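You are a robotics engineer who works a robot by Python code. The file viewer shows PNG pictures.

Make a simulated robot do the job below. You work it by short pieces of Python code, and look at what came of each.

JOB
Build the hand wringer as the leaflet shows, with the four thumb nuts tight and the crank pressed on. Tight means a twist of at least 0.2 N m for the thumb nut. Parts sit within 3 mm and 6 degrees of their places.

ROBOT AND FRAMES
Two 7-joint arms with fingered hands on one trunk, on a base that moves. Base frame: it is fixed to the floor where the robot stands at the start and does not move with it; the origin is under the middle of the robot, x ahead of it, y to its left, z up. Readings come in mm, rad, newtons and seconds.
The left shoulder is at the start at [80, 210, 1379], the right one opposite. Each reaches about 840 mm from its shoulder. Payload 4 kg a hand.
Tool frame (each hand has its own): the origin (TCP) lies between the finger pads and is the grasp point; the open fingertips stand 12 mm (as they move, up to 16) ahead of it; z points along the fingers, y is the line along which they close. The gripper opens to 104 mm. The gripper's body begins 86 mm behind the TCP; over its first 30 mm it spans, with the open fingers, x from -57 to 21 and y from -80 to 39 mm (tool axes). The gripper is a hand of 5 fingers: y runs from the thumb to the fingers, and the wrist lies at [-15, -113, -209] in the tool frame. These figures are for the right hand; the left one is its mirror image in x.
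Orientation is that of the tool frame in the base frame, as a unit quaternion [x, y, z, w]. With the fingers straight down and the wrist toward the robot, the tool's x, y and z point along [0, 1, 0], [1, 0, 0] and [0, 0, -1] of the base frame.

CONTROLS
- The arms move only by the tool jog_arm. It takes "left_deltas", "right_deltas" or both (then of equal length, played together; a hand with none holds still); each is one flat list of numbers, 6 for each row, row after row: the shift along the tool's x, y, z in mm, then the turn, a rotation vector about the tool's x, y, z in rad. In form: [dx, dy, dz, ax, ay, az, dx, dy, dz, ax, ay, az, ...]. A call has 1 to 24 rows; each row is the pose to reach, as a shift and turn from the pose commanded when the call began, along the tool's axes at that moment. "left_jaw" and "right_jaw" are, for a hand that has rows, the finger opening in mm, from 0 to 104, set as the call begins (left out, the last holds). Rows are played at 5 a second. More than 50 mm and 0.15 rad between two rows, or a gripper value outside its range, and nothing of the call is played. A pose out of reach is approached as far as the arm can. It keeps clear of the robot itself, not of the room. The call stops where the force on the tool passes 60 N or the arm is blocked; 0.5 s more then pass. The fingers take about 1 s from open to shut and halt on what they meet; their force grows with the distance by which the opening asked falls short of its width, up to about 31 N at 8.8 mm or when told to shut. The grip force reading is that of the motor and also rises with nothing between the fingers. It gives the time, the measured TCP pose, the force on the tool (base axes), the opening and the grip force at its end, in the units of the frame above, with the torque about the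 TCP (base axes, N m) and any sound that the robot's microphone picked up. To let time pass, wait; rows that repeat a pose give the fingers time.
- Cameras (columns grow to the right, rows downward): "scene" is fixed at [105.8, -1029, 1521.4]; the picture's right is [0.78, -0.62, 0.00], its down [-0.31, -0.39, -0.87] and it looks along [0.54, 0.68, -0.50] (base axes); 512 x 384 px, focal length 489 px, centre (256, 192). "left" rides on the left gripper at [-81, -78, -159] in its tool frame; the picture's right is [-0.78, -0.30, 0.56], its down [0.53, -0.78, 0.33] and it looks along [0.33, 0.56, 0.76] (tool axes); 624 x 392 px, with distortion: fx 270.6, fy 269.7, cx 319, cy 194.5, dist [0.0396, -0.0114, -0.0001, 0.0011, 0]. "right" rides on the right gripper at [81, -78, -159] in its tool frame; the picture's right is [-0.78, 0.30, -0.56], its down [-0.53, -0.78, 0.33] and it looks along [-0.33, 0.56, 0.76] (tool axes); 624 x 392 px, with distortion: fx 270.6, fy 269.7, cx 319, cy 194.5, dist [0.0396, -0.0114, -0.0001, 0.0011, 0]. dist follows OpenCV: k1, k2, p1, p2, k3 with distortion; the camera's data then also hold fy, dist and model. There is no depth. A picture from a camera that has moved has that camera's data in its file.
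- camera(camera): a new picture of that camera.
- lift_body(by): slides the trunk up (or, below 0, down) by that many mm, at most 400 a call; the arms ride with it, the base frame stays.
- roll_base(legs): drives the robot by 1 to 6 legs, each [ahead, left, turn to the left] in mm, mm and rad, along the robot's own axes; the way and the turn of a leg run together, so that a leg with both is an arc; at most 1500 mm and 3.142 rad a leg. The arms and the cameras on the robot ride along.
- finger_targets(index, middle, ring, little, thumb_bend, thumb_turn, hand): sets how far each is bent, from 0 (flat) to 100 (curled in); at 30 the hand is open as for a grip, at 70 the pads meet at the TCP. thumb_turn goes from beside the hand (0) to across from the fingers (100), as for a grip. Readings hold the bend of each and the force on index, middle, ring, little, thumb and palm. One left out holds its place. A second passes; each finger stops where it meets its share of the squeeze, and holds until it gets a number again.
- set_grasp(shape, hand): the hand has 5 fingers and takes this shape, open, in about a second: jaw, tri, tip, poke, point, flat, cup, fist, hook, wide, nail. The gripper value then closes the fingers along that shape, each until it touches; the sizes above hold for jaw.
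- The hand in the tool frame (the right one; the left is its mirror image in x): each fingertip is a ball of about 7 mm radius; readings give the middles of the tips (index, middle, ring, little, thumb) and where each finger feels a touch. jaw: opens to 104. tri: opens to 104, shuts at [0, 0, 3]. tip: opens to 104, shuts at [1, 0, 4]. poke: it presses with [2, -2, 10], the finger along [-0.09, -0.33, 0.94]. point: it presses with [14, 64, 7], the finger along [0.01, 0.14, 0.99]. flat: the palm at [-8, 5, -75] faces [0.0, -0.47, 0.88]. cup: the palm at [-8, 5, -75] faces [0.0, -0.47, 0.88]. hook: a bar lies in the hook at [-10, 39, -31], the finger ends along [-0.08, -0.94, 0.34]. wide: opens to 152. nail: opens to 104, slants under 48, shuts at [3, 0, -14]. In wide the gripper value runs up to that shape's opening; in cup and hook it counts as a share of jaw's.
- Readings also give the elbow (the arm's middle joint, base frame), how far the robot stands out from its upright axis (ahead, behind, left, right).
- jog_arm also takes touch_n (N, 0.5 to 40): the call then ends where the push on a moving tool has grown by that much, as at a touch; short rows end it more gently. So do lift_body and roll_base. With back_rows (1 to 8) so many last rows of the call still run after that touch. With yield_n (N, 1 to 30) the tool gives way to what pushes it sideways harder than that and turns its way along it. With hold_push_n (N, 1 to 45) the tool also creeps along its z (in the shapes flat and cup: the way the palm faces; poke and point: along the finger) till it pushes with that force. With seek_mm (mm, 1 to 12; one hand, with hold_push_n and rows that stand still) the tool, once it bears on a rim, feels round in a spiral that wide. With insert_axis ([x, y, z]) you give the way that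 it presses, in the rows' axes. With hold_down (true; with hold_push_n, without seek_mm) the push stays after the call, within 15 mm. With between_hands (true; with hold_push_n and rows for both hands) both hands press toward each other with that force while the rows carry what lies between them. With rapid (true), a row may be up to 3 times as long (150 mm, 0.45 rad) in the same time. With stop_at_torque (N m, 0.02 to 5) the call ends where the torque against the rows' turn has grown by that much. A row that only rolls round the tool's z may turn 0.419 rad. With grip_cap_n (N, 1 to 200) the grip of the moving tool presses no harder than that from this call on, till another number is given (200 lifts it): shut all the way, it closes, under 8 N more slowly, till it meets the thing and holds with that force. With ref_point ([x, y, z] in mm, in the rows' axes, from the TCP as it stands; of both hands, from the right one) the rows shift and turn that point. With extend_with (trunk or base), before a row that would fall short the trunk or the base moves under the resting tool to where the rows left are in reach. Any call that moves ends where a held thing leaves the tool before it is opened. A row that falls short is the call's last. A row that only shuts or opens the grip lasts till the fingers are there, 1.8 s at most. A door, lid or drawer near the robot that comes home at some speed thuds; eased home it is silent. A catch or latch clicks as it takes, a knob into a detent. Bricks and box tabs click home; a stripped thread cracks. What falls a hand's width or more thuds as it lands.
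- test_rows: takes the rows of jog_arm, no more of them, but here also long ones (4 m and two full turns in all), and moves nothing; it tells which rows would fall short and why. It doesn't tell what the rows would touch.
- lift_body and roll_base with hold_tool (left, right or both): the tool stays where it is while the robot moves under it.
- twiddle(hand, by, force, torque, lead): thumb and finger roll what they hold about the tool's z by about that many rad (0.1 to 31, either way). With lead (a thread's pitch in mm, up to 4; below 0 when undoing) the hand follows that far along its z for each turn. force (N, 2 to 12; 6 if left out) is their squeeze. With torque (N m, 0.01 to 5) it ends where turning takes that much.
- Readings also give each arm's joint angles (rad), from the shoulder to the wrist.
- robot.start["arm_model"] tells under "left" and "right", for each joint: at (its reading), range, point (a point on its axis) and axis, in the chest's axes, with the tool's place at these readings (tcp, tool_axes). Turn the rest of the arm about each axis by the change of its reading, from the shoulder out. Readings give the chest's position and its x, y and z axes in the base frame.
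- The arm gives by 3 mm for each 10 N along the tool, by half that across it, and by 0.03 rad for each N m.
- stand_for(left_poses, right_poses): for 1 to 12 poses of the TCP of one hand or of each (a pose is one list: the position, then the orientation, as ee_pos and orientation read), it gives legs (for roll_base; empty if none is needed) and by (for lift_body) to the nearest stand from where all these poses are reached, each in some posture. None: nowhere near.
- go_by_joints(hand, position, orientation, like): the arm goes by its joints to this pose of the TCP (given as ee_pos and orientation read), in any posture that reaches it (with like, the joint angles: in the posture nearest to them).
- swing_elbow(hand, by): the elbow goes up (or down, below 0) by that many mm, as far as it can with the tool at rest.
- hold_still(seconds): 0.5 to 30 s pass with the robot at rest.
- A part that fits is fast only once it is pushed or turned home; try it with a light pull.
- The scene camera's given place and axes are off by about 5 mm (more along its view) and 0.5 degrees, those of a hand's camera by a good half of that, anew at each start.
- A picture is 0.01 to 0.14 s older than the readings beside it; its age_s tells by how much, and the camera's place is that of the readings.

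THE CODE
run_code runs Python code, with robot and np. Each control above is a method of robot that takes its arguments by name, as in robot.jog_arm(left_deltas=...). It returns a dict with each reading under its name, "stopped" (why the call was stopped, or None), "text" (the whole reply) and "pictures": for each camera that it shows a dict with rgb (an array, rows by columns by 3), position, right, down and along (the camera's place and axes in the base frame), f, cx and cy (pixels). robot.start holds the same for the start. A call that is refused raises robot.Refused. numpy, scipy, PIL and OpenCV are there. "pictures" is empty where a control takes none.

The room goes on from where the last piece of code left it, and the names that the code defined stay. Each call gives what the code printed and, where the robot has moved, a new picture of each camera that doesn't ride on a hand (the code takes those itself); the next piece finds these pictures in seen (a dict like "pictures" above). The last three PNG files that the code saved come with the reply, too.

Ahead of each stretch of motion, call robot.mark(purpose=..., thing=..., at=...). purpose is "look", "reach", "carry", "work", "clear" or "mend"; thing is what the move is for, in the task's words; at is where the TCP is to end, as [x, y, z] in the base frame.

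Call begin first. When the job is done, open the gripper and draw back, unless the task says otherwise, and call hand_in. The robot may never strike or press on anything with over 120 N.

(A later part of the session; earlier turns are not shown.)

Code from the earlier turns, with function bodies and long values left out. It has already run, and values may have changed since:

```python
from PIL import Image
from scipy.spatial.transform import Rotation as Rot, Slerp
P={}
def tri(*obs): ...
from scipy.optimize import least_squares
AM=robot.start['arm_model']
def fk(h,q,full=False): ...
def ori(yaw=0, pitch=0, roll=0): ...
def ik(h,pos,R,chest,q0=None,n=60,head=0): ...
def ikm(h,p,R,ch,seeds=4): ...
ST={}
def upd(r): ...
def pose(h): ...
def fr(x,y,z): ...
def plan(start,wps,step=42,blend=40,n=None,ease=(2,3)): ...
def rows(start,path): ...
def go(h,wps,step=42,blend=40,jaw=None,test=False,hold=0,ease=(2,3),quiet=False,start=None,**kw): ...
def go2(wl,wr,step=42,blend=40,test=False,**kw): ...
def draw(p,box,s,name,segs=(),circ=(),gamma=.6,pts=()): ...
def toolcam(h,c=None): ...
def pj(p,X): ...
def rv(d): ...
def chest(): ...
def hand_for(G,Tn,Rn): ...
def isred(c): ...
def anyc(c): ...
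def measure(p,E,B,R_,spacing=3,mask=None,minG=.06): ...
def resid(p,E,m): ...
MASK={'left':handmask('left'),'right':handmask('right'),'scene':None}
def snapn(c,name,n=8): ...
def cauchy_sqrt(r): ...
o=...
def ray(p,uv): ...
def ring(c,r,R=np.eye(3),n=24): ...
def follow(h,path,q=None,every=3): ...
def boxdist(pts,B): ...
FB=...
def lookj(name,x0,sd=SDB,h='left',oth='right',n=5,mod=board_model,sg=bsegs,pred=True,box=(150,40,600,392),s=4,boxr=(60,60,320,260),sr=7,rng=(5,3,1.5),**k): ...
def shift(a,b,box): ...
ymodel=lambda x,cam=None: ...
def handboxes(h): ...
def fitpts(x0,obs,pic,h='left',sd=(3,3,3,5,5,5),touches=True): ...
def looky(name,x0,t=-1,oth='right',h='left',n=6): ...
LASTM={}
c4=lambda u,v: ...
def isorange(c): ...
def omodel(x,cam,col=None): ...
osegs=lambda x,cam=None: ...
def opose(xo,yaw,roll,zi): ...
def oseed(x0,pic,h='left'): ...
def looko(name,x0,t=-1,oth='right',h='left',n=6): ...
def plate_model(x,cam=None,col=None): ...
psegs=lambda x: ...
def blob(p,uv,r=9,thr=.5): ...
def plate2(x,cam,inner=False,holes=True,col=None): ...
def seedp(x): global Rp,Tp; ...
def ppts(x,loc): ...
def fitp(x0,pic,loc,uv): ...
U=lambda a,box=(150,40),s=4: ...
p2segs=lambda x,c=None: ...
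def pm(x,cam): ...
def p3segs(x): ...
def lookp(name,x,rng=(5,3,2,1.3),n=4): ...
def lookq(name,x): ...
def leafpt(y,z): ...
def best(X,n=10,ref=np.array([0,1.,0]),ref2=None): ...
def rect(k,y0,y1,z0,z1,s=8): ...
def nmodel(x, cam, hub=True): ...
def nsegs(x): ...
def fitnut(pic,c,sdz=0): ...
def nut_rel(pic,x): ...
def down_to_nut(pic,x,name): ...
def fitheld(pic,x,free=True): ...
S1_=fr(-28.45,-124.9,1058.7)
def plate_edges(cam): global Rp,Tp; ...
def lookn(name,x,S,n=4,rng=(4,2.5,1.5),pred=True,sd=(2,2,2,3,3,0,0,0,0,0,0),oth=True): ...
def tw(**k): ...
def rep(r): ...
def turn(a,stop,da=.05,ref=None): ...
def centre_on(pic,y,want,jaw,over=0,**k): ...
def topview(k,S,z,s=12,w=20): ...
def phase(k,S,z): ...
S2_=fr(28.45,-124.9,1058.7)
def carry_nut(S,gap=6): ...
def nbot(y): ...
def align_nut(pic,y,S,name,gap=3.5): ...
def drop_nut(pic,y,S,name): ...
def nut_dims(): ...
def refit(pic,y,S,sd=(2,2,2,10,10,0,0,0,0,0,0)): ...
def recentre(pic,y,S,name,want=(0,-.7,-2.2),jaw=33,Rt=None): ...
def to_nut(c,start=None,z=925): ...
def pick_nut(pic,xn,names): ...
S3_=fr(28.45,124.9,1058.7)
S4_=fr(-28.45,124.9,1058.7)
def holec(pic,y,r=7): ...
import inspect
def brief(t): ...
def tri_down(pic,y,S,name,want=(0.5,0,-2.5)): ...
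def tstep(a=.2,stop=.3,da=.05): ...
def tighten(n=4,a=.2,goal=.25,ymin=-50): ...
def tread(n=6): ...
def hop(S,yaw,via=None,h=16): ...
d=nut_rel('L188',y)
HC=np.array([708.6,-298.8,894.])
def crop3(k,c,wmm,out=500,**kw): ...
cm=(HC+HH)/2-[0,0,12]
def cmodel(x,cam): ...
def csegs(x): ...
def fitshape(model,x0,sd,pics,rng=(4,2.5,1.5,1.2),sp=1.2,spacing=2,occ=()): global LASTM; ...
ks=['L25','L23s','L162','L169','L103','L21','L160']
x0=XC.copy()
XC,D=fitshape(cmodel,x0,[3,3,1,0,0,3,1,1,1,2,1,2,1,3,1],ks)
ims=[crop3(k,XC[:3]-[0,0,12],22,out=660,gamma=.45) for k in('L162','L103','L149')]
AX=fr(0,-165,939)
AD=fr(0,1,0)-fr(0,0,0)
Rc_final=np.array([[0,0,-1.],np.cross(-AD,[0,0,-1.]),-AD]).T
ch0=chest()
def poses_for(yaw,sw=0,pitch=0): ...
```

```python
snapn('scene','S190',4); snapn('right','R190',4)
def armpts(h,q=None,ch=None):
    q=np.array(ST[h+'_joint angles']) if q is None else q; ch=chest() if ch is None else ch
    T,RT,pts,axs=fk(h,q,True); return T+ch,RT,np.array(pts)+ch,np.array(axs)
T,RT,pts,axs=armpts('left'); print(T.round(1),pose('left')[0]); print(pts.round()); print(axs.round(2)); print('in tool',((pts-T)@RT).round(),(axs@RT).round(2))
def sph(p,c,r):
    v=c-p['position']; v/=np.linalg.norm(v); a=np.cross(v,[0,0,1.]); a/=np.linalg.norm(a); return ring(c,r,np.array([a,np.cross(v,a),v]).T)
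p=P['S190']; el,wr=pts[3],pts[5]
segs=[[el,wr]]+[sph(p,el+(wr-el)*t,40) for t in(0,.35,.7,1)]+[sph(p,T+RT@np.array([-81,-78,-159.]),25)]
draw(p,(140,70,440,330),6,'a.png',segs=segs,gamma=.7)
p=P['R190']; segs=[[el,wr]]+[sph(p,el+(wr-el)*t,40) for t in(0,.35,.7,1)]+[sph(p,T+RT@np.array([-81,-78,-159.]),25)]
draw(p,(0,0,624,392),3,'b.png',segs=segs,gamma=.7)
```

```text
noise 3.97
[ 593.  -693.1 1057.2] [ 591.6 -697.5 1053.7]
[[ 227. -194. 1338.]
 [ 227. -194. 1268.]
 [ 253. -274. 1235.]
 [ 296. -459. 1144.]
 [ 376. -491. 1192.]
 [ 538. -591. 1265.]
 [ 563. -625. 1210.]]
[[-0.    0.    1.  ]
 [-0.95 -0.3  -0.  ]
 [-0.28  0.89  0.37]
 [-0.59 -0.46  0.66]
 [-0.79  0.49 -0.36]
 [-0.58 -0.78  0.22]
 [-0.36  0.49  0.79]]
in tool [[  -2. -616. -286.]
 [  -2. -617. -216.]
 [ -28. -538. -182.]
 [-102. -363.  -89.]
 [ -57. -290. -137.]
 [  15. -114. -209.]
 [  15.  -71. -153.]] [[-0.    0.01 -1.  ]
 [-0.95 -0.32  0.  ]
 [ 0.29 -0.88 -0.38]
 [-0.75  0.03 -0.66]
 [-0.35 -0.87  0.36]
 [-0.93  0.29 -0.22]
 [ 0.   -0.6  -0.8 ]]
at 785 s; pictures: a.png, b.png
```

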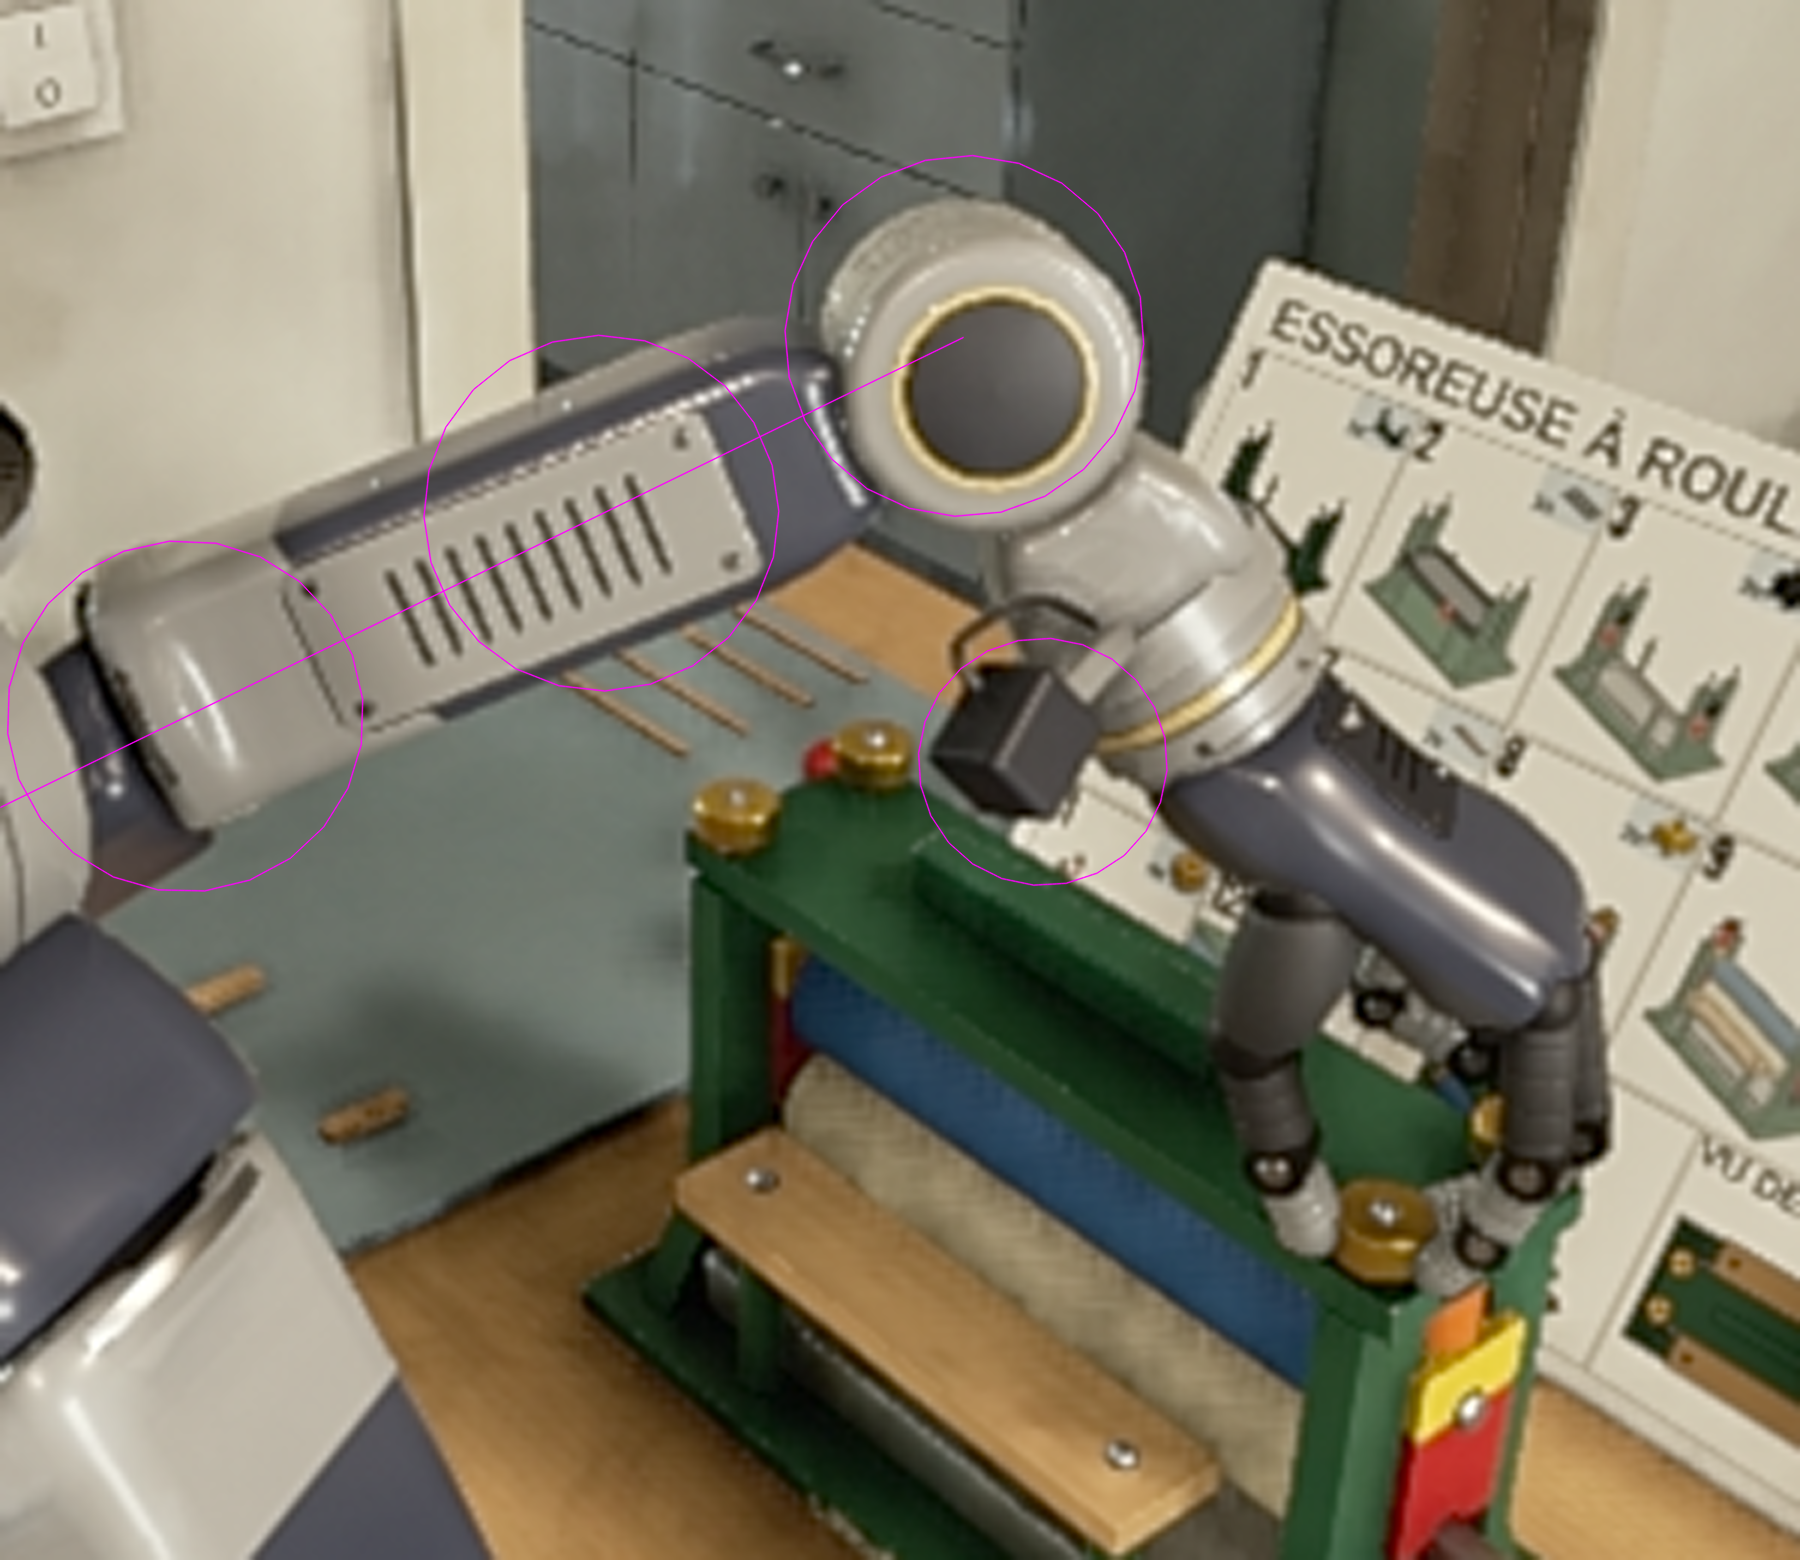

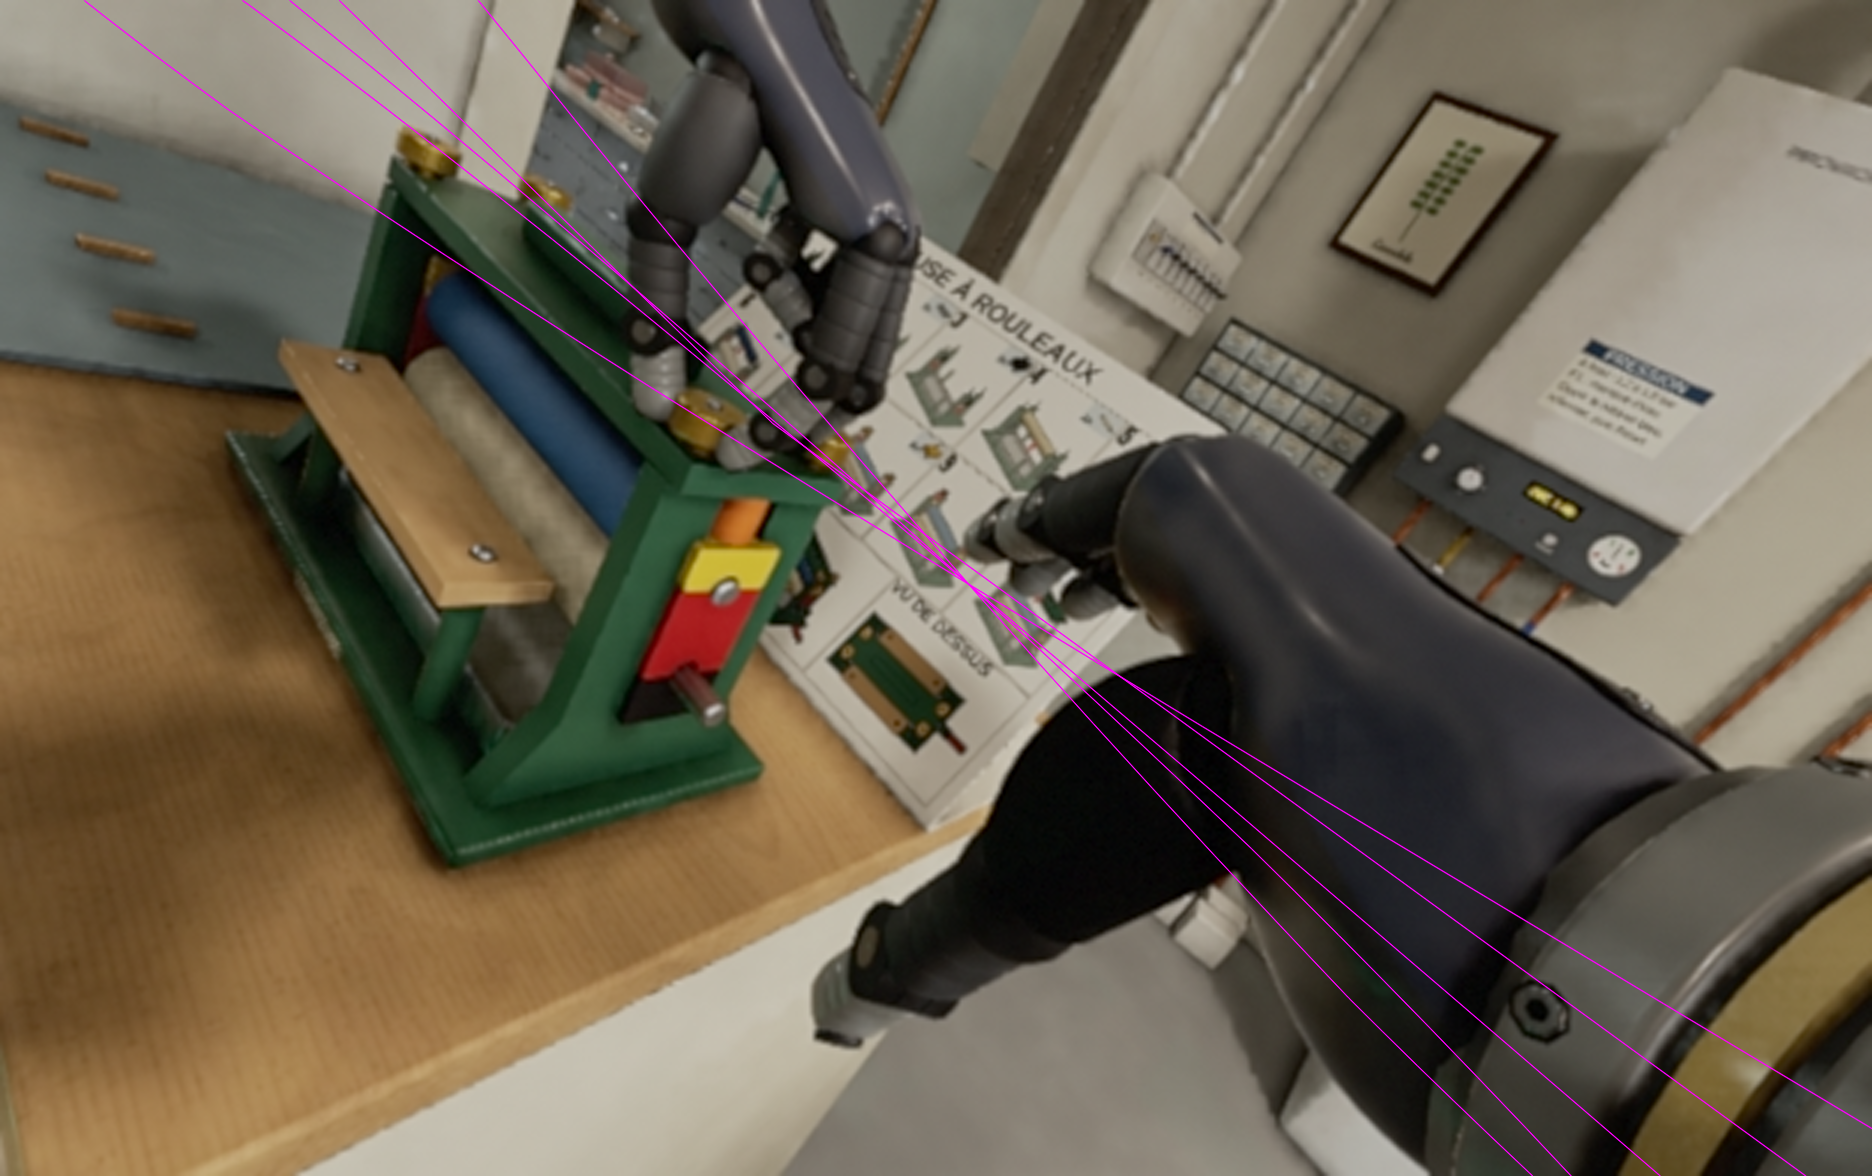

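```python
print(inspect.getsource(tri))
T,R=pose('left')
for nm,us,ur in(('ringDIP',(1380/6+140-.5,1003/6+70-.5),(760/3-.5,270/3-.5)),('idxPIP',(1530/6+140-.5,1183/6+70-.5),(815/3-.5,380/3-.5)),('idxDIP',(1480/6+140-.5,1250/6+70-.5),(768/3-.5,430/3-.5)),('thumbIP',(1275/6+140-.5,1168/6+70-.5),(645/3-.5,335/3-.5))):
    X=tri([(P['S190'],us),(P['R190'],ur)]); X=X[0] if isinstance(X,tuple) else X; print(nm,(R.T@(X-T)).round())
X=ray(P['S190'],(1470/6+140-.5,1060/6+70-.5)); o=R.T@(P['S190']['position']-T); d=R.T@X; print('ringPIP at x=20',(o+d*(20-o[0])/d[0]).round())
FB=[(fr(0,0,1030),np.array([39,140,10.3])),(fr(0,0,1050),np.array([10,90,10])),(fr(0,124.9,950),np.array([41,16,85])),(fr(0,-124.9,950),np.array([41,16,85]))]+[(S-[0,0,9],np.array([13,13,9])) for S in(S1_,S2_,S3_,S4_)]
def dframe(X): return min(np.linalg.norm(np.maximum(np.abs(X-c)-h,0)) for c,h in FB)
def clear(h,q,ch):
    T,RT,pts,axs=armpts(h,q,ch); el,wr=pts[3],pts[5]; sx=1 if h=='right' else -1
    f=min(dframe(el+(wr-el)*t)-(45 if t<.25 else 36) for t in np.linspace(0,1,25)); w=dframe(wr)-43
    hb=min(dframe(wr+(T+RT@np.array([-15*sx,0,-90.])-wr)*t)-42 for t in np.linspace(0,1,8)); c=dframe(T+RT@np.array([81*sx,-78,-165.]))-26
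    return np.round([f,w,hb,c])
for yaw,pit in((90,0),(90,-6),(90,-10),(80,0),(100,0),(110,0),(110,-8)):
    (Tp,Rp),_=poses_for(yaw,0,pit); Tp=Tp+[0,0,2]
    for dx,dy,dz in((0,0,0),(0,0,60),(0,100,100),(0,150,120)):
        q,e,m,el=ikm('right',Tp,Rp,ch0+[dx,dy,dz]); print('pick',yaw,pit,(dx,dy,dz),q.round(2),'e %.0f m %.2f'%(e,m),el.round(),clear('right',q,ch0+[dx,dy,dz]))
```

```text
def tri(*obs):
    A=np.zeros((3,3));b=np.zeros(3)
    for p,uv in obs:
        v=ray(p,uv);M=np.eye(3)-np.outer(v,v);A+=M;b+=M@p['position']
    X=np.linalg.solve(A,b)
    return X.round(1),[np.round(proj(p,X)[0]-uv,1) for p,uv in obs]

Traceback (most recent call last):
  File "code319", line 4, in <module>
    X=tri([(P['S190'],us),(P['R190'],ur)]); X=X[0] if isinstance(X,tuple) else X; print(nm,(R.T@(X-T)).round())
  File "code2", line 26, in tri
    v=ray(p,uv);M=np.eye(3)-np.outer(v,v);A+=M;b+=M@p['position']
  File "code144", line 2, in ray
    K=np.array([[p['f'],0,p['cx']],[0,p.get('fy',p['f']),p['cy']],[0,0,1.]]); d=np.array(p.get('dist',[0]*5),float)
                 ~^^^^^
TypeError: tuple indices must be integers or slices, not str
at 785 s; pictures: none, as the robot has not moved
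```

```python
T,R=pose('left')
for nm,us,ur in(('ringDIP',(1380/6+140-.5,1003/6+70-.5),(760/3-.5,270/3-.5)),('idxPIP',(1530/6+140-.5,1183/6+70-.5),(815/3-.5,380/3-.5)),('idxDIP',(1480/6+140-.5,1250/6+70-.5),(768/3-.5,430/3-.5)),('thumbIP',(1275/6+140-.5,1168/6+70-.5),(645/3-.5,335/3-.5))):
    X,e=tri((P['S190'],np.array(us)),(P['R190'],np.array(ur))); print(nm,(R.T@(X-T)).round(),e)
X=ray(P['S190'],np.array((1470/6+140-.5,1060/6+70-.5))); o=R.T@(P['S190']['position']-T); d=R.T@X; print('ringPIP at x=20',(o+d*(20-o[0])/d[0]).round())
FB=[(fr(0,0,1030),np.array([39,140,10.3])),(fr(0,0,1050),np.array([10,90,10])),(fr(0,124.9,950),np.array([41,16,85])),(fr(0,-124.9,950),np.array([41,16,85]))]+[(S-[0,0,9],np.array([13,13,9])) for S in(S1_,S2_,S3_,S4_)]
def dframe(X): return min(np.linalg.norm(np.maximum(np.abs(X-c)-h,0)) for c,h in FB)
def clear(h,q,ch):
    T,RT,pts,axs=armpts(h,q,ch); el,wr=pts[3],pts[5]; sx=1 if h=='right' else -1
    f=min(dframe(el+(wr-el)*t)-(45 if t<.25 else 36) for t in np.linspace(0,1,25)); w=dframe(wr)-43
    hb=min(dframe(wr+(T+RT@np.array([-15*sx,0,-90.])-wr)*t)-42 for t in np.linspace(0,1,8)); c=dframe(T+RT@np.array([81*sx,-78,-165.]))-26
    return np.round([f,w,hb,c])
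for yaw,pit in((90,0),(90,-6),(90,-10),(80,0),(100,0),(110,0),(110,-8)):
    (Tp,Rp),_=poses_for(yaw,0,pit); Tp=Tp+[0,0,2]
    for dx,dy,dz in((0,0,0),(0,0,60),(0,100,100),(0,150,120)):
        q,e,m,el=ikm('right',Tp,Rp,ch0+[dx,dy,dz]); print('pick',yaw,pit,(dx,dy,dz),q.round(2),'e %.0f m %.2f'%(e,m),el.round(),clear('right',q,ch0+[dx,dy,dz]))
```

```text
ringDIP [ 22.  -8. -48.] [array([ 0., -0.]), array([-0., -0.])]
idxPIP [-20.  32. -32.] [array([ 0.3, -0.1]), array([-0.4, -0. ])]
idxDIP [-17.  24.  -9.] [array([ 0.6, -0.3]), array([-1.,  0.])]
thumbIP [ -5. -27. -14.] [array([ 0.2, -0.1]), array([-0.3,  0. ])]
ringPIP at x=20 [ 20.  15. -36.]
pick 90 0 (0, 0, 0) [-0.2   1.02 -0.65  0.58  1.13 -1.2  -1.16] e 0 m 0.54 [ 473. -576. 1099.] [ 1. 33. 34. 31.]
pick 90 0 (0, 0, 60) [-0.29  1.02 -0.52  0.33  1.11 -1.09 -1.36] e 0 m 0.30 [ 466. -553. 1156.] [14. 33. 34. 31.]
pick 90 0 (0, 100, 100) [-0.07  0.88 -0.55  0.44  1.12 -1.15 -1.51] e 0 m 0.41 [ 449. -509. 1165.] [16. 33. 34. 31.]
pick 90 0 (0, 150, 120) [ 0.01  0.86 -0.53  0.4   1.11 -1.18 -1.63] e 0 m 0.37 [ 444. -477. 1180.] [19. 33. 34. 31.]
pick 90 -6 (0, 0, 0) [-0.25  1.07 -0.67  0.52  1.06 -1.23 -1.1 ] e 0 m 0.49 [ 478. -562. 1111.] [13. 48. 49. 50.]
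pick 90 -6 (0, 0, 60) [-0.35  1.07 -0.54  0.27  1.03 -1.09 -1.28] e 0 m 0.24 [ 470. -537. 1169.] [27. 48. 49. 50.]
pick 90 -6 (0, 100, 100) [-0.1   0.91 -0.59  0.45  1.03 -1.15 -1.41] e 0 m 0.41 [ 454. -502. 1170.] [29. 48. 49. 50.]
pick 90 -6 (0, 150, 120) [-0.01  0.87 -0.57  0.44  1.02 -1.17 -1.52] e 0 m 0.40 [ 446. -473. 1182.] [34. 48. 49. 50.]
pick 90 -10 (0, 0, 0) [-0.29  1.11 -0.68  0.47  1.01 -1.24 -1.07] e 0 m 0.44 [ 481. -550. 1120.] [20. 60. 61. 63.]
pick 90 -10 (0, 0, 60) [-0.39  1.11 -0.54  0.2   0.97 -1.09 -1.25] e 0 m 0.16 [ 473. -524. 1180.] [38. 60. 61. 63.]
pick 90 -10 (0, 100, 100) [-0.13  0.92 -0.61  0.44  0.97 -1.16 -1.35] e 0 m 0.40 [ 457. -495. 1175.] [40. 60. 61. 63.]
pick 90 -10 (0, 150, 120) [-0.04  0.88 -0.6   0.45  0.96 -1.17 -1.45] e 0 m 0.41 [ 449. -468. 1185.] [44. 60. 61. 63.]
pick 80 0 (0, 0, 0) [-0.16  0.95 -0.67  0.73  1.03 -1.14 -0.92] e 0 m 0.70 [ 461. -589. 1081.] [-6. 18. 19. 46.]
pick 80 0 (0, 0, 60) [-0.24  0.92 -0.58  0.54  1.03 -1.02 -1.09] e 0 m 0.50 [ 452. -571. 1133.] [ 7. 18. 19. 46.]
pick 80 0 (0, 100, 100) [-0.02  0.79 -0.57  0.62  1.04 -1.08 -1.28] e 0 m 0.58 [ 429. -522. 1146.] [ 9. 18. 19. 46.]
pick 80 0 (0, 150, 120) [ 0.07  0.76 -0.55  0.59  1.05 -1.11 -1.41] e 0 m 0.55 [ 421. -489. 1160.] [11. 18. 19. 46.]
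pick 100 0 (0, 0, 0) [-0.27  1.12 -0.6   0.36  1.18 -1.27 -1.42] e 0 m 0.33 [ 483. -555. 1122.] [ 9. 51. 51. 19.]
pick 100 0 (0, 0, 60) [-0.39  1.2  -0.4   0.03  1.12 -1.12 -1.69] e 62 m 0.00 [ 483. -518. 1202.] [48. 67. 66. 31.]
pick 100 0 (0, 100, 100) [-0.14  1.02 -0.69  0.17  1.34 -1.2  -1.76] e 0 m 0.14 [ 476. -493. 1200.] [29. 51. 51. 19.]
pick 100 0 (0, 150, 120) [-0.07  1.01 -0.6   0.11  1.26 -1.22 -1.89] e 0 m 0.07 [ 474. -458. 1216.] [33. 51. 51. 19.]
pick 110 0 (0, 0, 0) [-0.39  1.29 -0.45  0.03  1.12 -1.32 -1.74] e 42 m 0.00 [ 494. -516. 1169.] [37. 78. 75. 17.]
pick 110 0 (0, 0, 60) [-0.4   1.28 -0.23  0.03  0.95 -1.2  -1.85] e 154 m 0.00 [ 489. -508. 1225.] [ 93. 112. 103.  45.]
pick 110 0 (0, 100, 100) [-0.25  1.19 -0.39  0.03  1.1  -1.24 -2.04] e 143 m 0.00 [ 493. -455. 1240.] [ 93. 113. 109.  44.]
pick 110 0 (0, 150, 120) [-0.12  1.14 -0.05  0.03  0.71 -1.27 -2.08] e 105 m 0.00 [ 490. -434. 1245.] [ 87. 103.  93.  26.]
pick 110 -8 (0, 0, 0) [-0.43  1.29 -0.51  0.03  1.04 -1.3  -1.62] e 9 m 0.00 [ 490. -506. 1169.] [40. 81. 79. 34.]
pick 110 -8 (0, 0, 60) [-0.51  1.34 -0.45  0.03  1.07 -1.13 -1.82] e 237 m 0.00 [ 484. -482. 1243.] [131. 153. 150.  98.]
pick 110 -8 (0, 100, 100) [-0.28  1.14 -0.69  0.03  1.24 -1.22 -1.89] e 52 m 0.00 [ 487. -453. 1230.] [75. 95. 93. 46.]
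pick 110 -8 (0, 150, 120) [-0.18  1.1  -0.45  0.03  0.99 -1.23 -1.98] e 43 m 0.00 [ 484. -427. 1236.] [77. 93. 91. 41.]
at 785 s; pictures: none, as the robot has not moved
```

```python
def tsth(h,wp,step=36,start=None):
    path=plan(start or pose(h),wp,step,40,ease=(3,5)); pp=path if len(path)<=24 else [path[int(round(i))] for i in np.linspace(0,len(path)-1,24)]
    r=robot.test_rows(**{h+'_deltas':rows(pose(h),pp)}); print(len(path),r['text'].split('\n')[0][:400]); return r
def reph(r,h='right'):
    print('t',r['clock'],r['stopped'],'\n  pos',r[h+'_ee_pos'],'F',r[h+'_ft_force'],r.get(h+'_mean force',''),'T',r[h+'_wrist_torque'],'ff',r[h+'_finger forces'],'w',r[h+'_grip_width'],'elbow',r[h+'_elbow'],'q',r[h+'_joint angles'],'\n  tips',r[h+'_fingertips'],r.get(h+'_touch'))
    for l in r['text'].split('\n'):
        k=l.split(':')[0]
        if (k not in r and l.strip()) or 'sound' in l or 'heard' in l or 'micro' in l: print('  >',l)
def vcam(h,T,R):
    q=toolcam(h); p=dict(P['L188' if h=='left' else 'R190']); p['position']=T+R@q['position']
    for k in('right','down','along'): p[k]=R@q[k]
    return p
for Tk,Rk in(((520,-150,1010),ori(-30,25,-5)),((540,-140,1010),ori(-15,25,-10)),((540,-140,1020),ori(-25,35,-10))):
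    Tk=np.array(Tk,float); p=vcam('left',Tk,Rk); q,e,m,el=ik('left',Tk,Rk,chest(),ST['left_joint angles'],n=80)
    print(p['position'].round(),[pj(p,X).round().tolist() for X in(XC[:3],S3_,S4_,AX)],q.round(2),round(e),round(m,2),el.round(),(Tk+Rk@np.array([15,-113,-209.])).round())
T,R=pose('left'); TL=np.array([540,-140,1015.]); RL=ori(-22,30,-10)
wpL=[(T+[0,0,45],R,20),(np.array([580,-520,1108.]),ori(-40),50),(np.array([560,-360,1100.]),ori(-30,8),60),(TL,RL)]
tsth('left',wpL); follow('left',plan(pose('left'),wpL,40,40))
```

```text
[ 359. -138. 1128.] [[373.0, 168.0], [424.0, -7.0], [468.0, -29.0], [598.0, -48.0]] [-0.89  0.07  1.79  2.17  1.04 -1.79 -0.93] 0 0.22 [ 229. -227.  969.] [ 368.  -31. 1150.]
[ 384. -160. 1133.] [[420.0, 161.0], [544.0, -45.0], [617.0, -68.0], [792.0, -63.0]] [-1.03  0.27  1.97  2.22  0.81 -1.71 -0.86] 0 0.3 [ 257. -278.  981.] [ 366.  -53. 1147.]
[ 365. -129. 1117.] [[411.0, 196.0], [494.0, 26.0], [547.0, 6.0], [697.0, 6.0]] [-0.94  0.2   1.97  2.1   1.11 -1.75 -0.97] 0 0.26 [ 252. -259.  975.] [ 362.  -20. 1122.]
22 every row is in reach
0 [ 592. -698. 1067.] [-1.22  1.18  0.68  1.   -0.48 -1.37 -0.32] err 0.0 m 0.64 [ 309. -454. 1141.]
3 [ 586. -617. 1103.] [-1.28  1.14  0.74  1.35 -0.55 -1.59 -0.39] err 0.0 m 0.42 [ 292. -453. 1130.]
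6 [ 577. -499. 1107.] [-1.5   1.33  1.19  1.77 -0.9  -1.52 -0.77] err 0.0 m 0.37 [ 230. -484. 1188.]
9 [ 563. -381. 1099.] [-1.49  1.47  1.41  2.16 -0.86 -1.47 -1.18] err 0.0 m 0.38 [ 233. -493. 1236.]
12 [ 552. -269. 1065.] [-1.05  1.55  1.78  2.37 -0.49 -1.71 -1.75] err 0.0 m 0.19 [ 359. -464. 1265.]
14 [ 545. -195. 1036.] [-0.54  1.51  2.04  2.3  -0.4  -2.01 -2.11] err 2.8 m 0.0 [ 476. -363. 1259.]
15 [ 543. -168. 1026.] [-0.28  1.59  2.16  2.23 -0.55 -2.01 -2.34] err 14.1 m 0.0 [ 511. -293. 1287.]
16 [ 541. -149. 1019.] [-0.12  1.63  2.24  2.17 -0.66 -2.01 -2.46] err 11.4 m 0.0 [ 522. -245. 1300.]
17 [ 540. -140. 1015.] [-0.04  1.64  2.27  2.14 -0.7  -2.01 -2.5 ] err 10.7 m 0.0 [ 525. -223. 1302.]
at 785 s; pictures: scene
```

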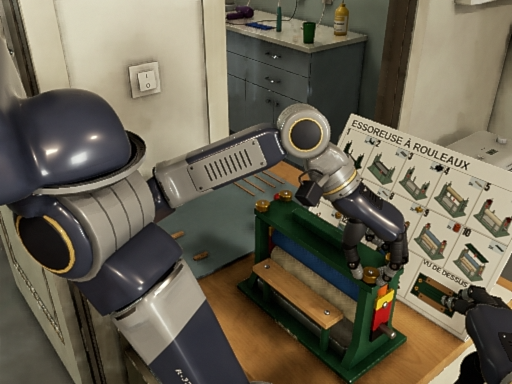

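```python
T,R=pose('left'); TL=np.array([620,-130,990.]); RL=ori(-32,18,-5)
p=vcam('left',TL,RL); print(p['position'].round(),[pj(p,X).round().tolist() for X in(XC[:3],S3_,S4_,AX)],(TL+RL@np.array([15,-113,-209.])).round())
wpL=[(T+[0,0,45],R,20),(np.array([605,-520,1106.]),ori(-42),50),(np.array([612,-370,1096.]),ori(-35,5),60),(TL,RL)]
rr=tsth('left',wpL)
if 'every row' in rr['text']:
    robot.mark(purpose='clear',thing='thumb nut',at=TL.tolist())
    r=upd(robot.jog_arm(left_deltas=[0]*6,left_jaw=34)); rep(r)
    r=go('left',wpL,step=40,ease=(5,4),quiet=True); reph(r,'left')
    snapn('left','L191',4); snapn('right','R191',4)
    draw(P['L191'],(0,0,624,392),3,'a.png',segs=csegs(XC),gamma=.7)
```

```text
[ 472. -118. 1124.] [[408.0, 145.0], [504.0, -115.0], [592.0, -162.0], [674.0, -136.0]] [ 490.  -14. 1152.]
22 every row is in reach
t 786.1 None 
  pos [588.9, -698.8, 1054.1] F [1.2, 0.4, 0.5] T [0.01, 0.05, -0.01] ff [0.0, 0.0, 0.0, 0.0, 0.0, 0.1] w 33.0 yaw -54.6 
  tips [-9.3, 23.9, 4.1] [9.4, 24.0, 5.0] [0.3, -24.7, 2.7] None
t 790.8 None 
  pos [623.1, -129.2, 990.3] F [0.5, -0.5, 0.0]  T [0.01, -0.03, 0.02] ff [0.0, 0.0, 0.1, 0.0, 0.0, 0.1] w 32.9 elbow [424.0, -289.2, 1065.2] q [-0.354, 0.833, 1.424, 1.805, 0.154, -2.0, -1.435] 
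  tips [[-9.3, 23.9, 4.1], [9.4, 24.0, 5.0], [25.2, -6.6, -54.8], [37.4, -8.7, -61.9], [0.3, -24.7, 2.7]] None
at 791 s; pictures: scene, a.png
```

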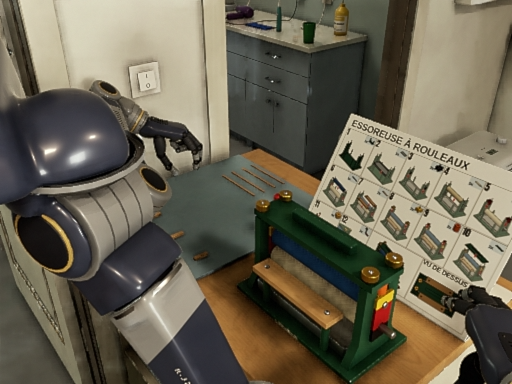

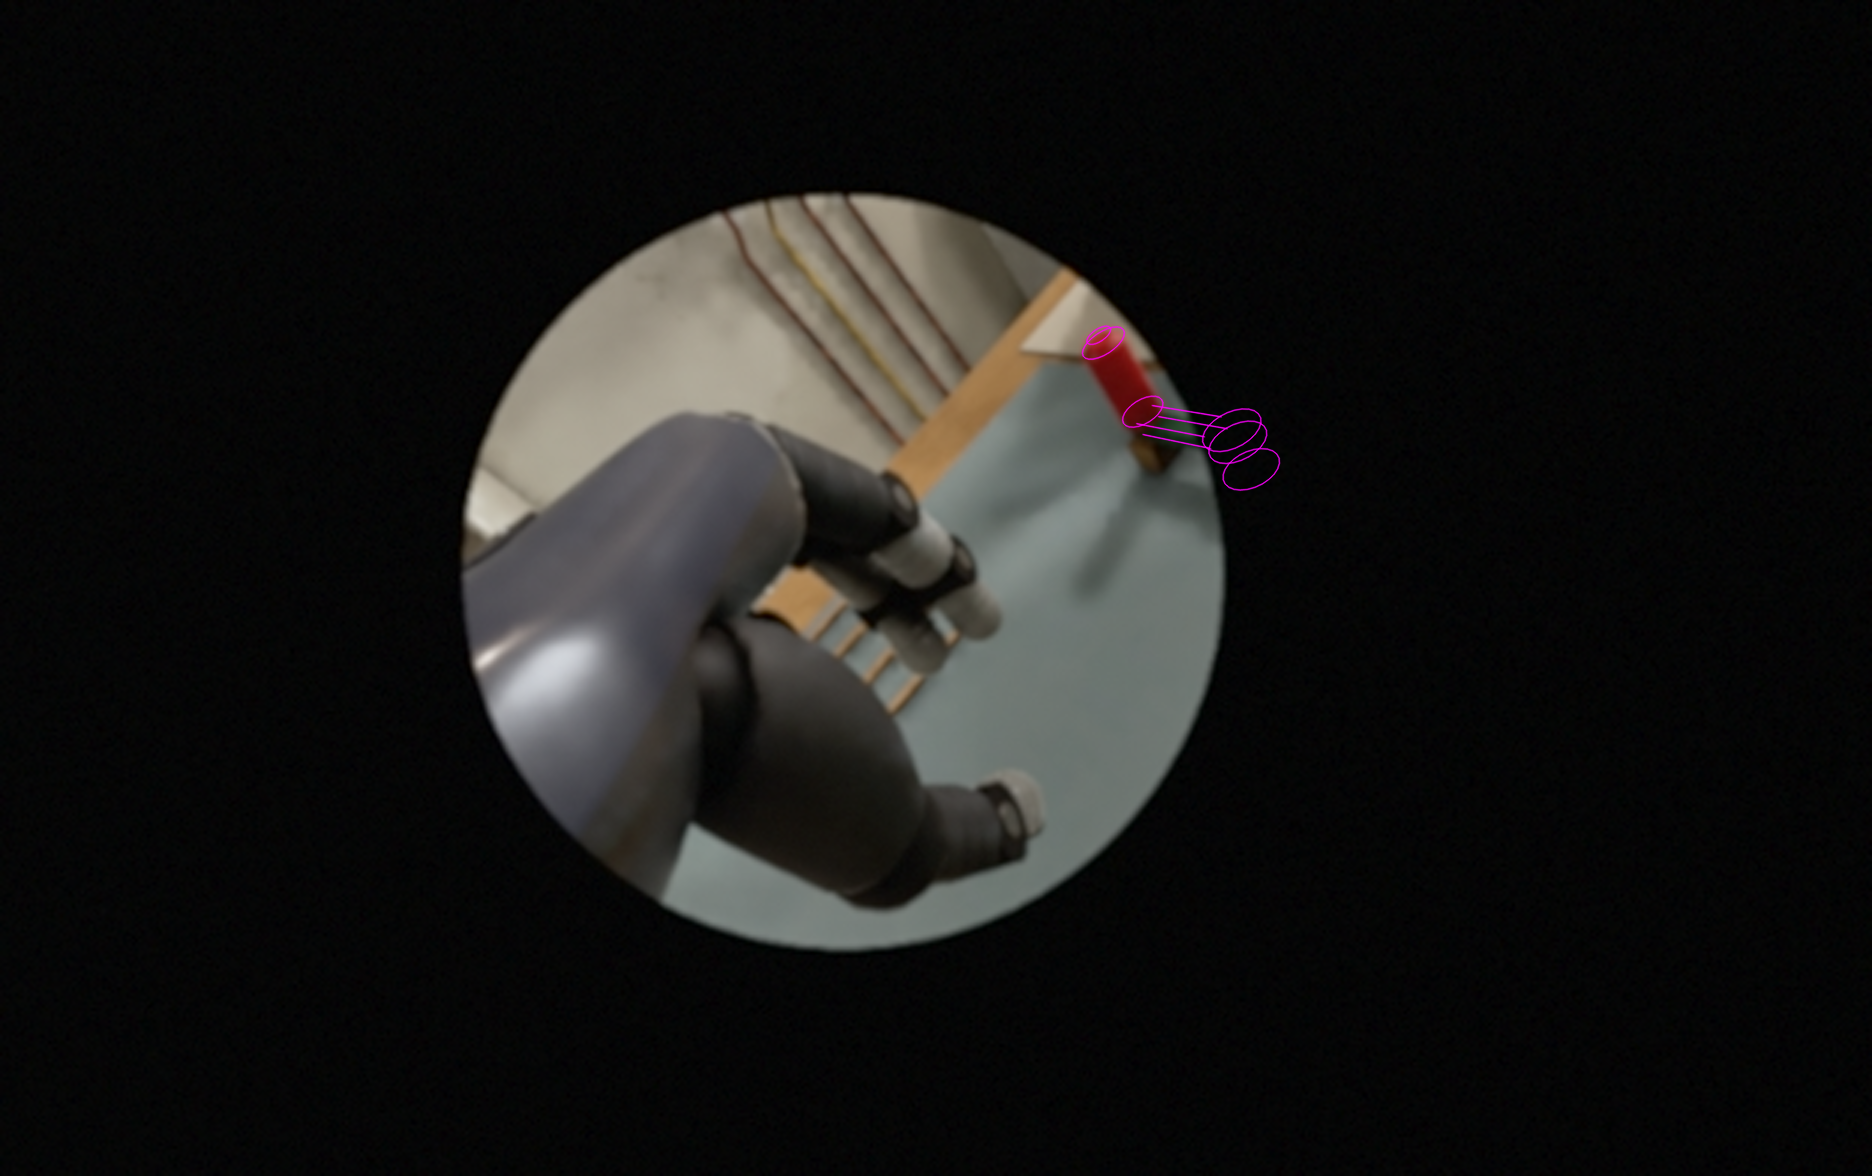

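```python
def ikmin(h,pos,R,q0,ch=None,n=40):
    ch=chest() if ch is None else ch; lo,hi=np.array(AM[h]['range']).T; q=np.array(q0,float); pos=np.array(pos,float)-ch
    for it in range(n):
        T,RT,pts,axs=fk(h,q,True); e=np.r_[(pos-T)/300,Rot.from_matrix(R@RT.T).as_rotvec()]; J=np.vstack([np.cross(axs,T-pts).T/300,axs.T])
        dq=J.T@np.linalg.solve(J@J.T+1e-3*np.eye(6),e); dq*=min(1,.1/max(np.abs(dq).max(),1e-9)); q=np.clip(q+dq,lo,hi)
    T,RT,pts,axs=fk(h,q,True); return q,np.linalg.norm(pos-T)+300*np.linalg.norm(Rot.from_matrix(R@RT.T).as_rotvec()),np.minimum(q-lo,hi-q).min(),pts[3]+ch
def camgap(h,q):
    T,RT,pts,axs=armpts(h,q); c=T+RT@np.array([81*(1 if h=='right' else -1),-78,-159.]); a,b=pts[3],pts[5]; t=np.clip((c-a)@(b-a)/((b-a)@(b-a)),0,1); return np.linalg.norm(c-a-t*(b-a))
print('now',camgap('left',np.array(ST['left_joint angles'])))
for Tk,Rk in(((620,-140,950),ori(-15,10,-5)),((620,-150,950),ori(-10,25,-5)),((600,-160,950),ori(0,25,-15)),((600,-160,960),ori(-15,10,15)),((600,-160,960),ori(-15,20,15)),((600,-140,960),ori(-30,10,20))):
    Tk=np.array(Tk,float); p=vcam('left',Tk,Rk); q,e,m,el=ikmin('left',Tk,Rk,ST['left_joint angles'])
    print(p['position'].round(),[pj(p,X).round().tolist() for X in(XC[:3],S3_)],q.round(2),round(e),round(m,2),el.round(),(Tk+Rk@np.array([15,-113,-209.])).round(),round(camgap('left',q)))
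Rpk=ori(89,-8); Tpk=XC[:3]-[0,0,6]
wpR=[(np.array([600,-780,1125.]),ori(55,22,6),50),(np.array([680,-540,1118.]),ori(75,3),60),(np.array([706,-350,1085.]),ori(86,-6),60),(Tpk+[0,0,70],Rpk)]
tsth('right',wpR)
q=np.array(ST['right_joint angles'])
for i,(p_,R_) in enumerate(plan(pose('right'),wpR+[(Tpk,Rpk)],40,40)):
    q,e,m,el=ikmin('right',p_,R_,q,n=15); print(i,p_.round(),q.round(2),round(e),el.round(),clear('right',q,chest()),round(dframe(p_)),round(camgap('right',q)))
```

```text
now 15.15003396229204
[ 494. -176. 1101.] [[428.0, 103.0], [623.0, -256.0]] [-0.67  0.78  1.58  1.9   0.02 -1.66 -1.23] 0 0.34 [ 378. -341. 1053.] [ 486.  -72. 1134.] 56
[ 464. -193. 1068.] [[454.0, 137.0], [664.0, -241.0]] [-0.87  0.83  1.96  1.99  0.33 -1.5  -1.42] 0 0.51 [ 359. -380. 1072.] [ 437.  -90. 1090.] 64
[ 454. -208. 1078.] [[459.0, 157.0], [751.0, -158.0]] [-0.93  0.95  2.14  2.07  0.35 -1.46 -1.35] 0 0.42 [ 362. -405. 1102.] [ 409. -109. 1083.] 69
[ 462. -242. 1079.] [[407.0, 79.0], [432.0, -277.0]] [-1.18  0.71  1.77  2.12 -0.06 -1.33 -1.26] 0 0.44 [ 284. -385. 1043.] [ 449. -154. 1144.] 81
[ 441. -230. 1058.] [[419.0, 99.0], [458.0, -330.0]] [-1.2   0.78  2.    2.14  0.24 -1.3  -1.54] 0 0.42 [ 288. -403. 1061.] [ 422. -139. 1116.] 80
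[ 440. -192. 1069.] [[379.0, 76.0], [337.0, -324.0]] [-0.97  0.59  1.69  2.08  0.16 -1.54 -1.53] 0 0.47 [ 306. -346. 1020.] [ 447. -109. 1140.] 58
23 every row is in reach
0 [ 564. -845. 1060.] [ 1.11  0.75 -0.06  1.21  1.41 -2.01 -1.11] 1 [ 309. -785. 1035.] [226. 310. 161. 257.] 133 51
1 [ 573. -828. 1077.] [ 1.08  0.78 -0.1   1.27  1.42 -2.01 -1.05] 1 [ 317. -790. 1041.] [217. 298. 150. 248.] 118 56
2 [ 588. -802. 1102.] [ 1.03  0.85 -0.16  1.32  1.43 -2.01 -0.97] 2 [ 332. -798. 1054.] [203. 285. 141. 240.] 100 63
3 [ 602. -771. 1118.] [ 0.96  0.9  -0.21  1.37  1.42 -2.01 -0.9 ] 0 [ 349. -799. 1065.] [186. 271. 131. 230.] 84 68
4 [ 615. -735. 1124.] [ 0.89  0.92 -0.26  1.42  1.4  -1.99 -0.86] 0 [ 365. -793. 1070.] [166. 251. 119. 215.] 70 72
5 [ 627. -699. 1123.] [ 0.82  0.92 -0.3   1.46  1.37 -1.96 -0.83] 0 [ 378. -784. 1072.] [147. 232. 109. 200.] 64 75
6 [ 639. -662. 1122.] [ 0.74  0.94 -0.35  1.47  1.34 -1.93 -0.8 ] 0 [ 393. -775. 1077.] [128. 218. 108. 191.] 62 78
7 [ 651. -626. 1120.] [ 0.65  0.97 -0.41  1.47  1.31 -1.9  -0.78] 0 [ 411. -765. 1084.] [109. 212. 110. 190.] 64 80
8 [ 664. -589. 1119.] [ 0.56  1.02 -0.46  1.44  1.27 -1.87 -0.76] 0 [ 429. -752. 1095.] [ 93. 212. 113. 193.] 68 82
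9 [ 674. -552. 1117.] [ 0.47  1.06 -0.5   1.39  1.24 -1.84 -0.74] 0 [ 447. -737. 1105.] [ 82. 215. 115. 193.] 72 84
10 [ 683. -515. 1113.] [ 0.38  1.09 -0.55  1.34  1.21 -1.8  -0.73] 0 [ 463. -719. 1115.] [ 77. 218. 115. 191.] 74 86
11 [ 689. -477. 1107.] [ 0.29  1.13 -0.58  1.28  1.19 -1.76 -0.72] 0 [ 476. -700. 1124.] [ 73. 218. 103. 187.] 57 88
12 [ 694. -440. 1101.] [ 0.2   1.16 -0.62  1.21  1.17 -1.72 -0.72] 0 [ 487. -678. 1134.] [ 72. 217.  98. 182.] 52 90
13 [ 699. -402. 1094.] [ 0.1   1.2  -0.65  1.11  1.15 -1.68 -0.73] 0 [ 498. -653. 1145.] [ 78. 214.  98. 178.] 61 91
14 [ 703. -367. 1079.] [ 0.    1.23 -0.68  1.    1.13 -1.63 -0.75] 0 [ 504. -627. 1154.] [ 89. 201. 103. 167.] 83 92
15 [ 707. -340. 1053.] [-0.07  1.23 -0.71  0.9   1.11 -1.56 -0.79] 0 [ 504. -607. 1153.] [ 89. 178. 105. 146.] 104 92
16 [ 708. -324. 1018.] [-0.12  1.2  -0.73  0.82  1.09 -1.49 -0.84] 0 [ 500. -594. 1146.] [ 78. 148. 100. 120.] 119 93
17 [ 709. -310.  982.] [-0.17  1.17 -0.74  0.73  1.08 -1.42 -0.89] 0 [ 496. -582. 1138.] [ 69. 120.  91.  96.] 132 94
18 [ 710. -302.  945.] [-0.21  1.15 -0.75  0.64  1.08 -1.34 -0.95] 0 [ 490. -571. 1131.] [53. 92. 80. 76.] 140 96
19 [ 710. -300.  916.] [-0.23  1.12 -0.75  0.58  1.08 -1.28 -1.  ] 0 [ 486. -566. 1124.] [36. 71. 67. 64.] 142 97
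20 [ 710. -300.  897.] [-0.25  1.1  -0.75  0.53  1.09 -1.24 -1.04] 0 [ 483. -563. 1120.] [25. 58. 58. 59.] 142 98
21 [ 710. -300.  887.] [-0.26  1.1  -0.74  0.51  1.09 -1.22 -1.06] 0 [ 482. -561. 1118.] [18. 53. 54. 58.] 142 98
at 791 s; pictures: scene
```

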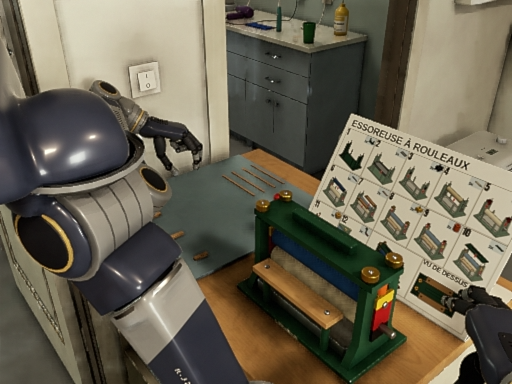

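```python
TL=np.array([615,-145,955.]); RL=ori(-14,12,0)
q,e,m,el=ikmin('left',TL,RL,ST['left_joint angles']); print(q.round(2),el.round(),camgap('left',q))
robot.mark(purpose='reach',thing='crank',at=Tpk.round().tolist())
r=go2([(TL,RL)],wpR,step=40,right_jaw=52); reph(r); print(camgap('left',np.array(ST['left_joint angles'])))
snapn('left','L192',4); snapn('right','R192',4)
draw(P['L192'],(0,0,624,392),3,'b.png',segs=csegs(XC),gamma=.7)
draw(P['R192'],(0,0,624,392),3,'a.png',segs=csegs(XC),gamma=.7)
q,e,m,el=ikmin('right',Tpk,Rpk,ST['right_joint angles']); print(q.round(2),el.round(),clear('right',q,chest()),clear('right',np.array(ST['right_joint angles']),chest()))
```

```text
[-0.81  0.76  1.66  1.99  0.05 -1.57 -1.25] [ 355. -358. 1051.] 61.849773177212235
t 796.0 stopped: None
  left pos [615.2, -144.2, 954.2] F [-0.9, 0.4, -0.6] T [0.03, -0.02, 0.04] w 32.9 gf 0.0 ff [0.1, 0.0, 0.1, 0.1, 0.1, 0.1] elbow [355.3, -363.4, 1051.7]
  right pos [712.1, -301.9, 958.2] F [-0.2, -0.6, -0.1] T [-0.01, -0.05, 0.0] w 49.8 gf 0.1 ff [0.0, 0.0, 0.1, 0.1, 0.0, 0.0] elbow [500.5, -588.8, 1154.4]
t 796.0 None 
  pos [712.1, -301.9, 958.2] F [-0.2, -0.6, -0.1]  T [-0.01, -0.05, 0.0] ff [0.0, 0.0, 0.1, 0.1, 0.0, 0.0] w 49.8 elbow [500.5, -588.8, 1154.4] q [-0.164, 1.211, -0.955, 0.665, 1.262, -1.299, -0.904] 
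  tips [[6.4, 33.3, 4.5], [-10.7, 34.2, 3.8], [-26.7, 34.2, -0.8], [-42.2, 35.7, -12.6], [0.1, -33.2, 2.9]] None
60.96344834351297
noise 3.43
[-0.21  1.13 -0.95  0.53  1.27 -1.17 -1.03] [ 491. -573. 1129.] [20. 53. 54. 58.] [ 70. 106.  91.  89.]
at 796 s; pictures: scene, b.png, a.png
```

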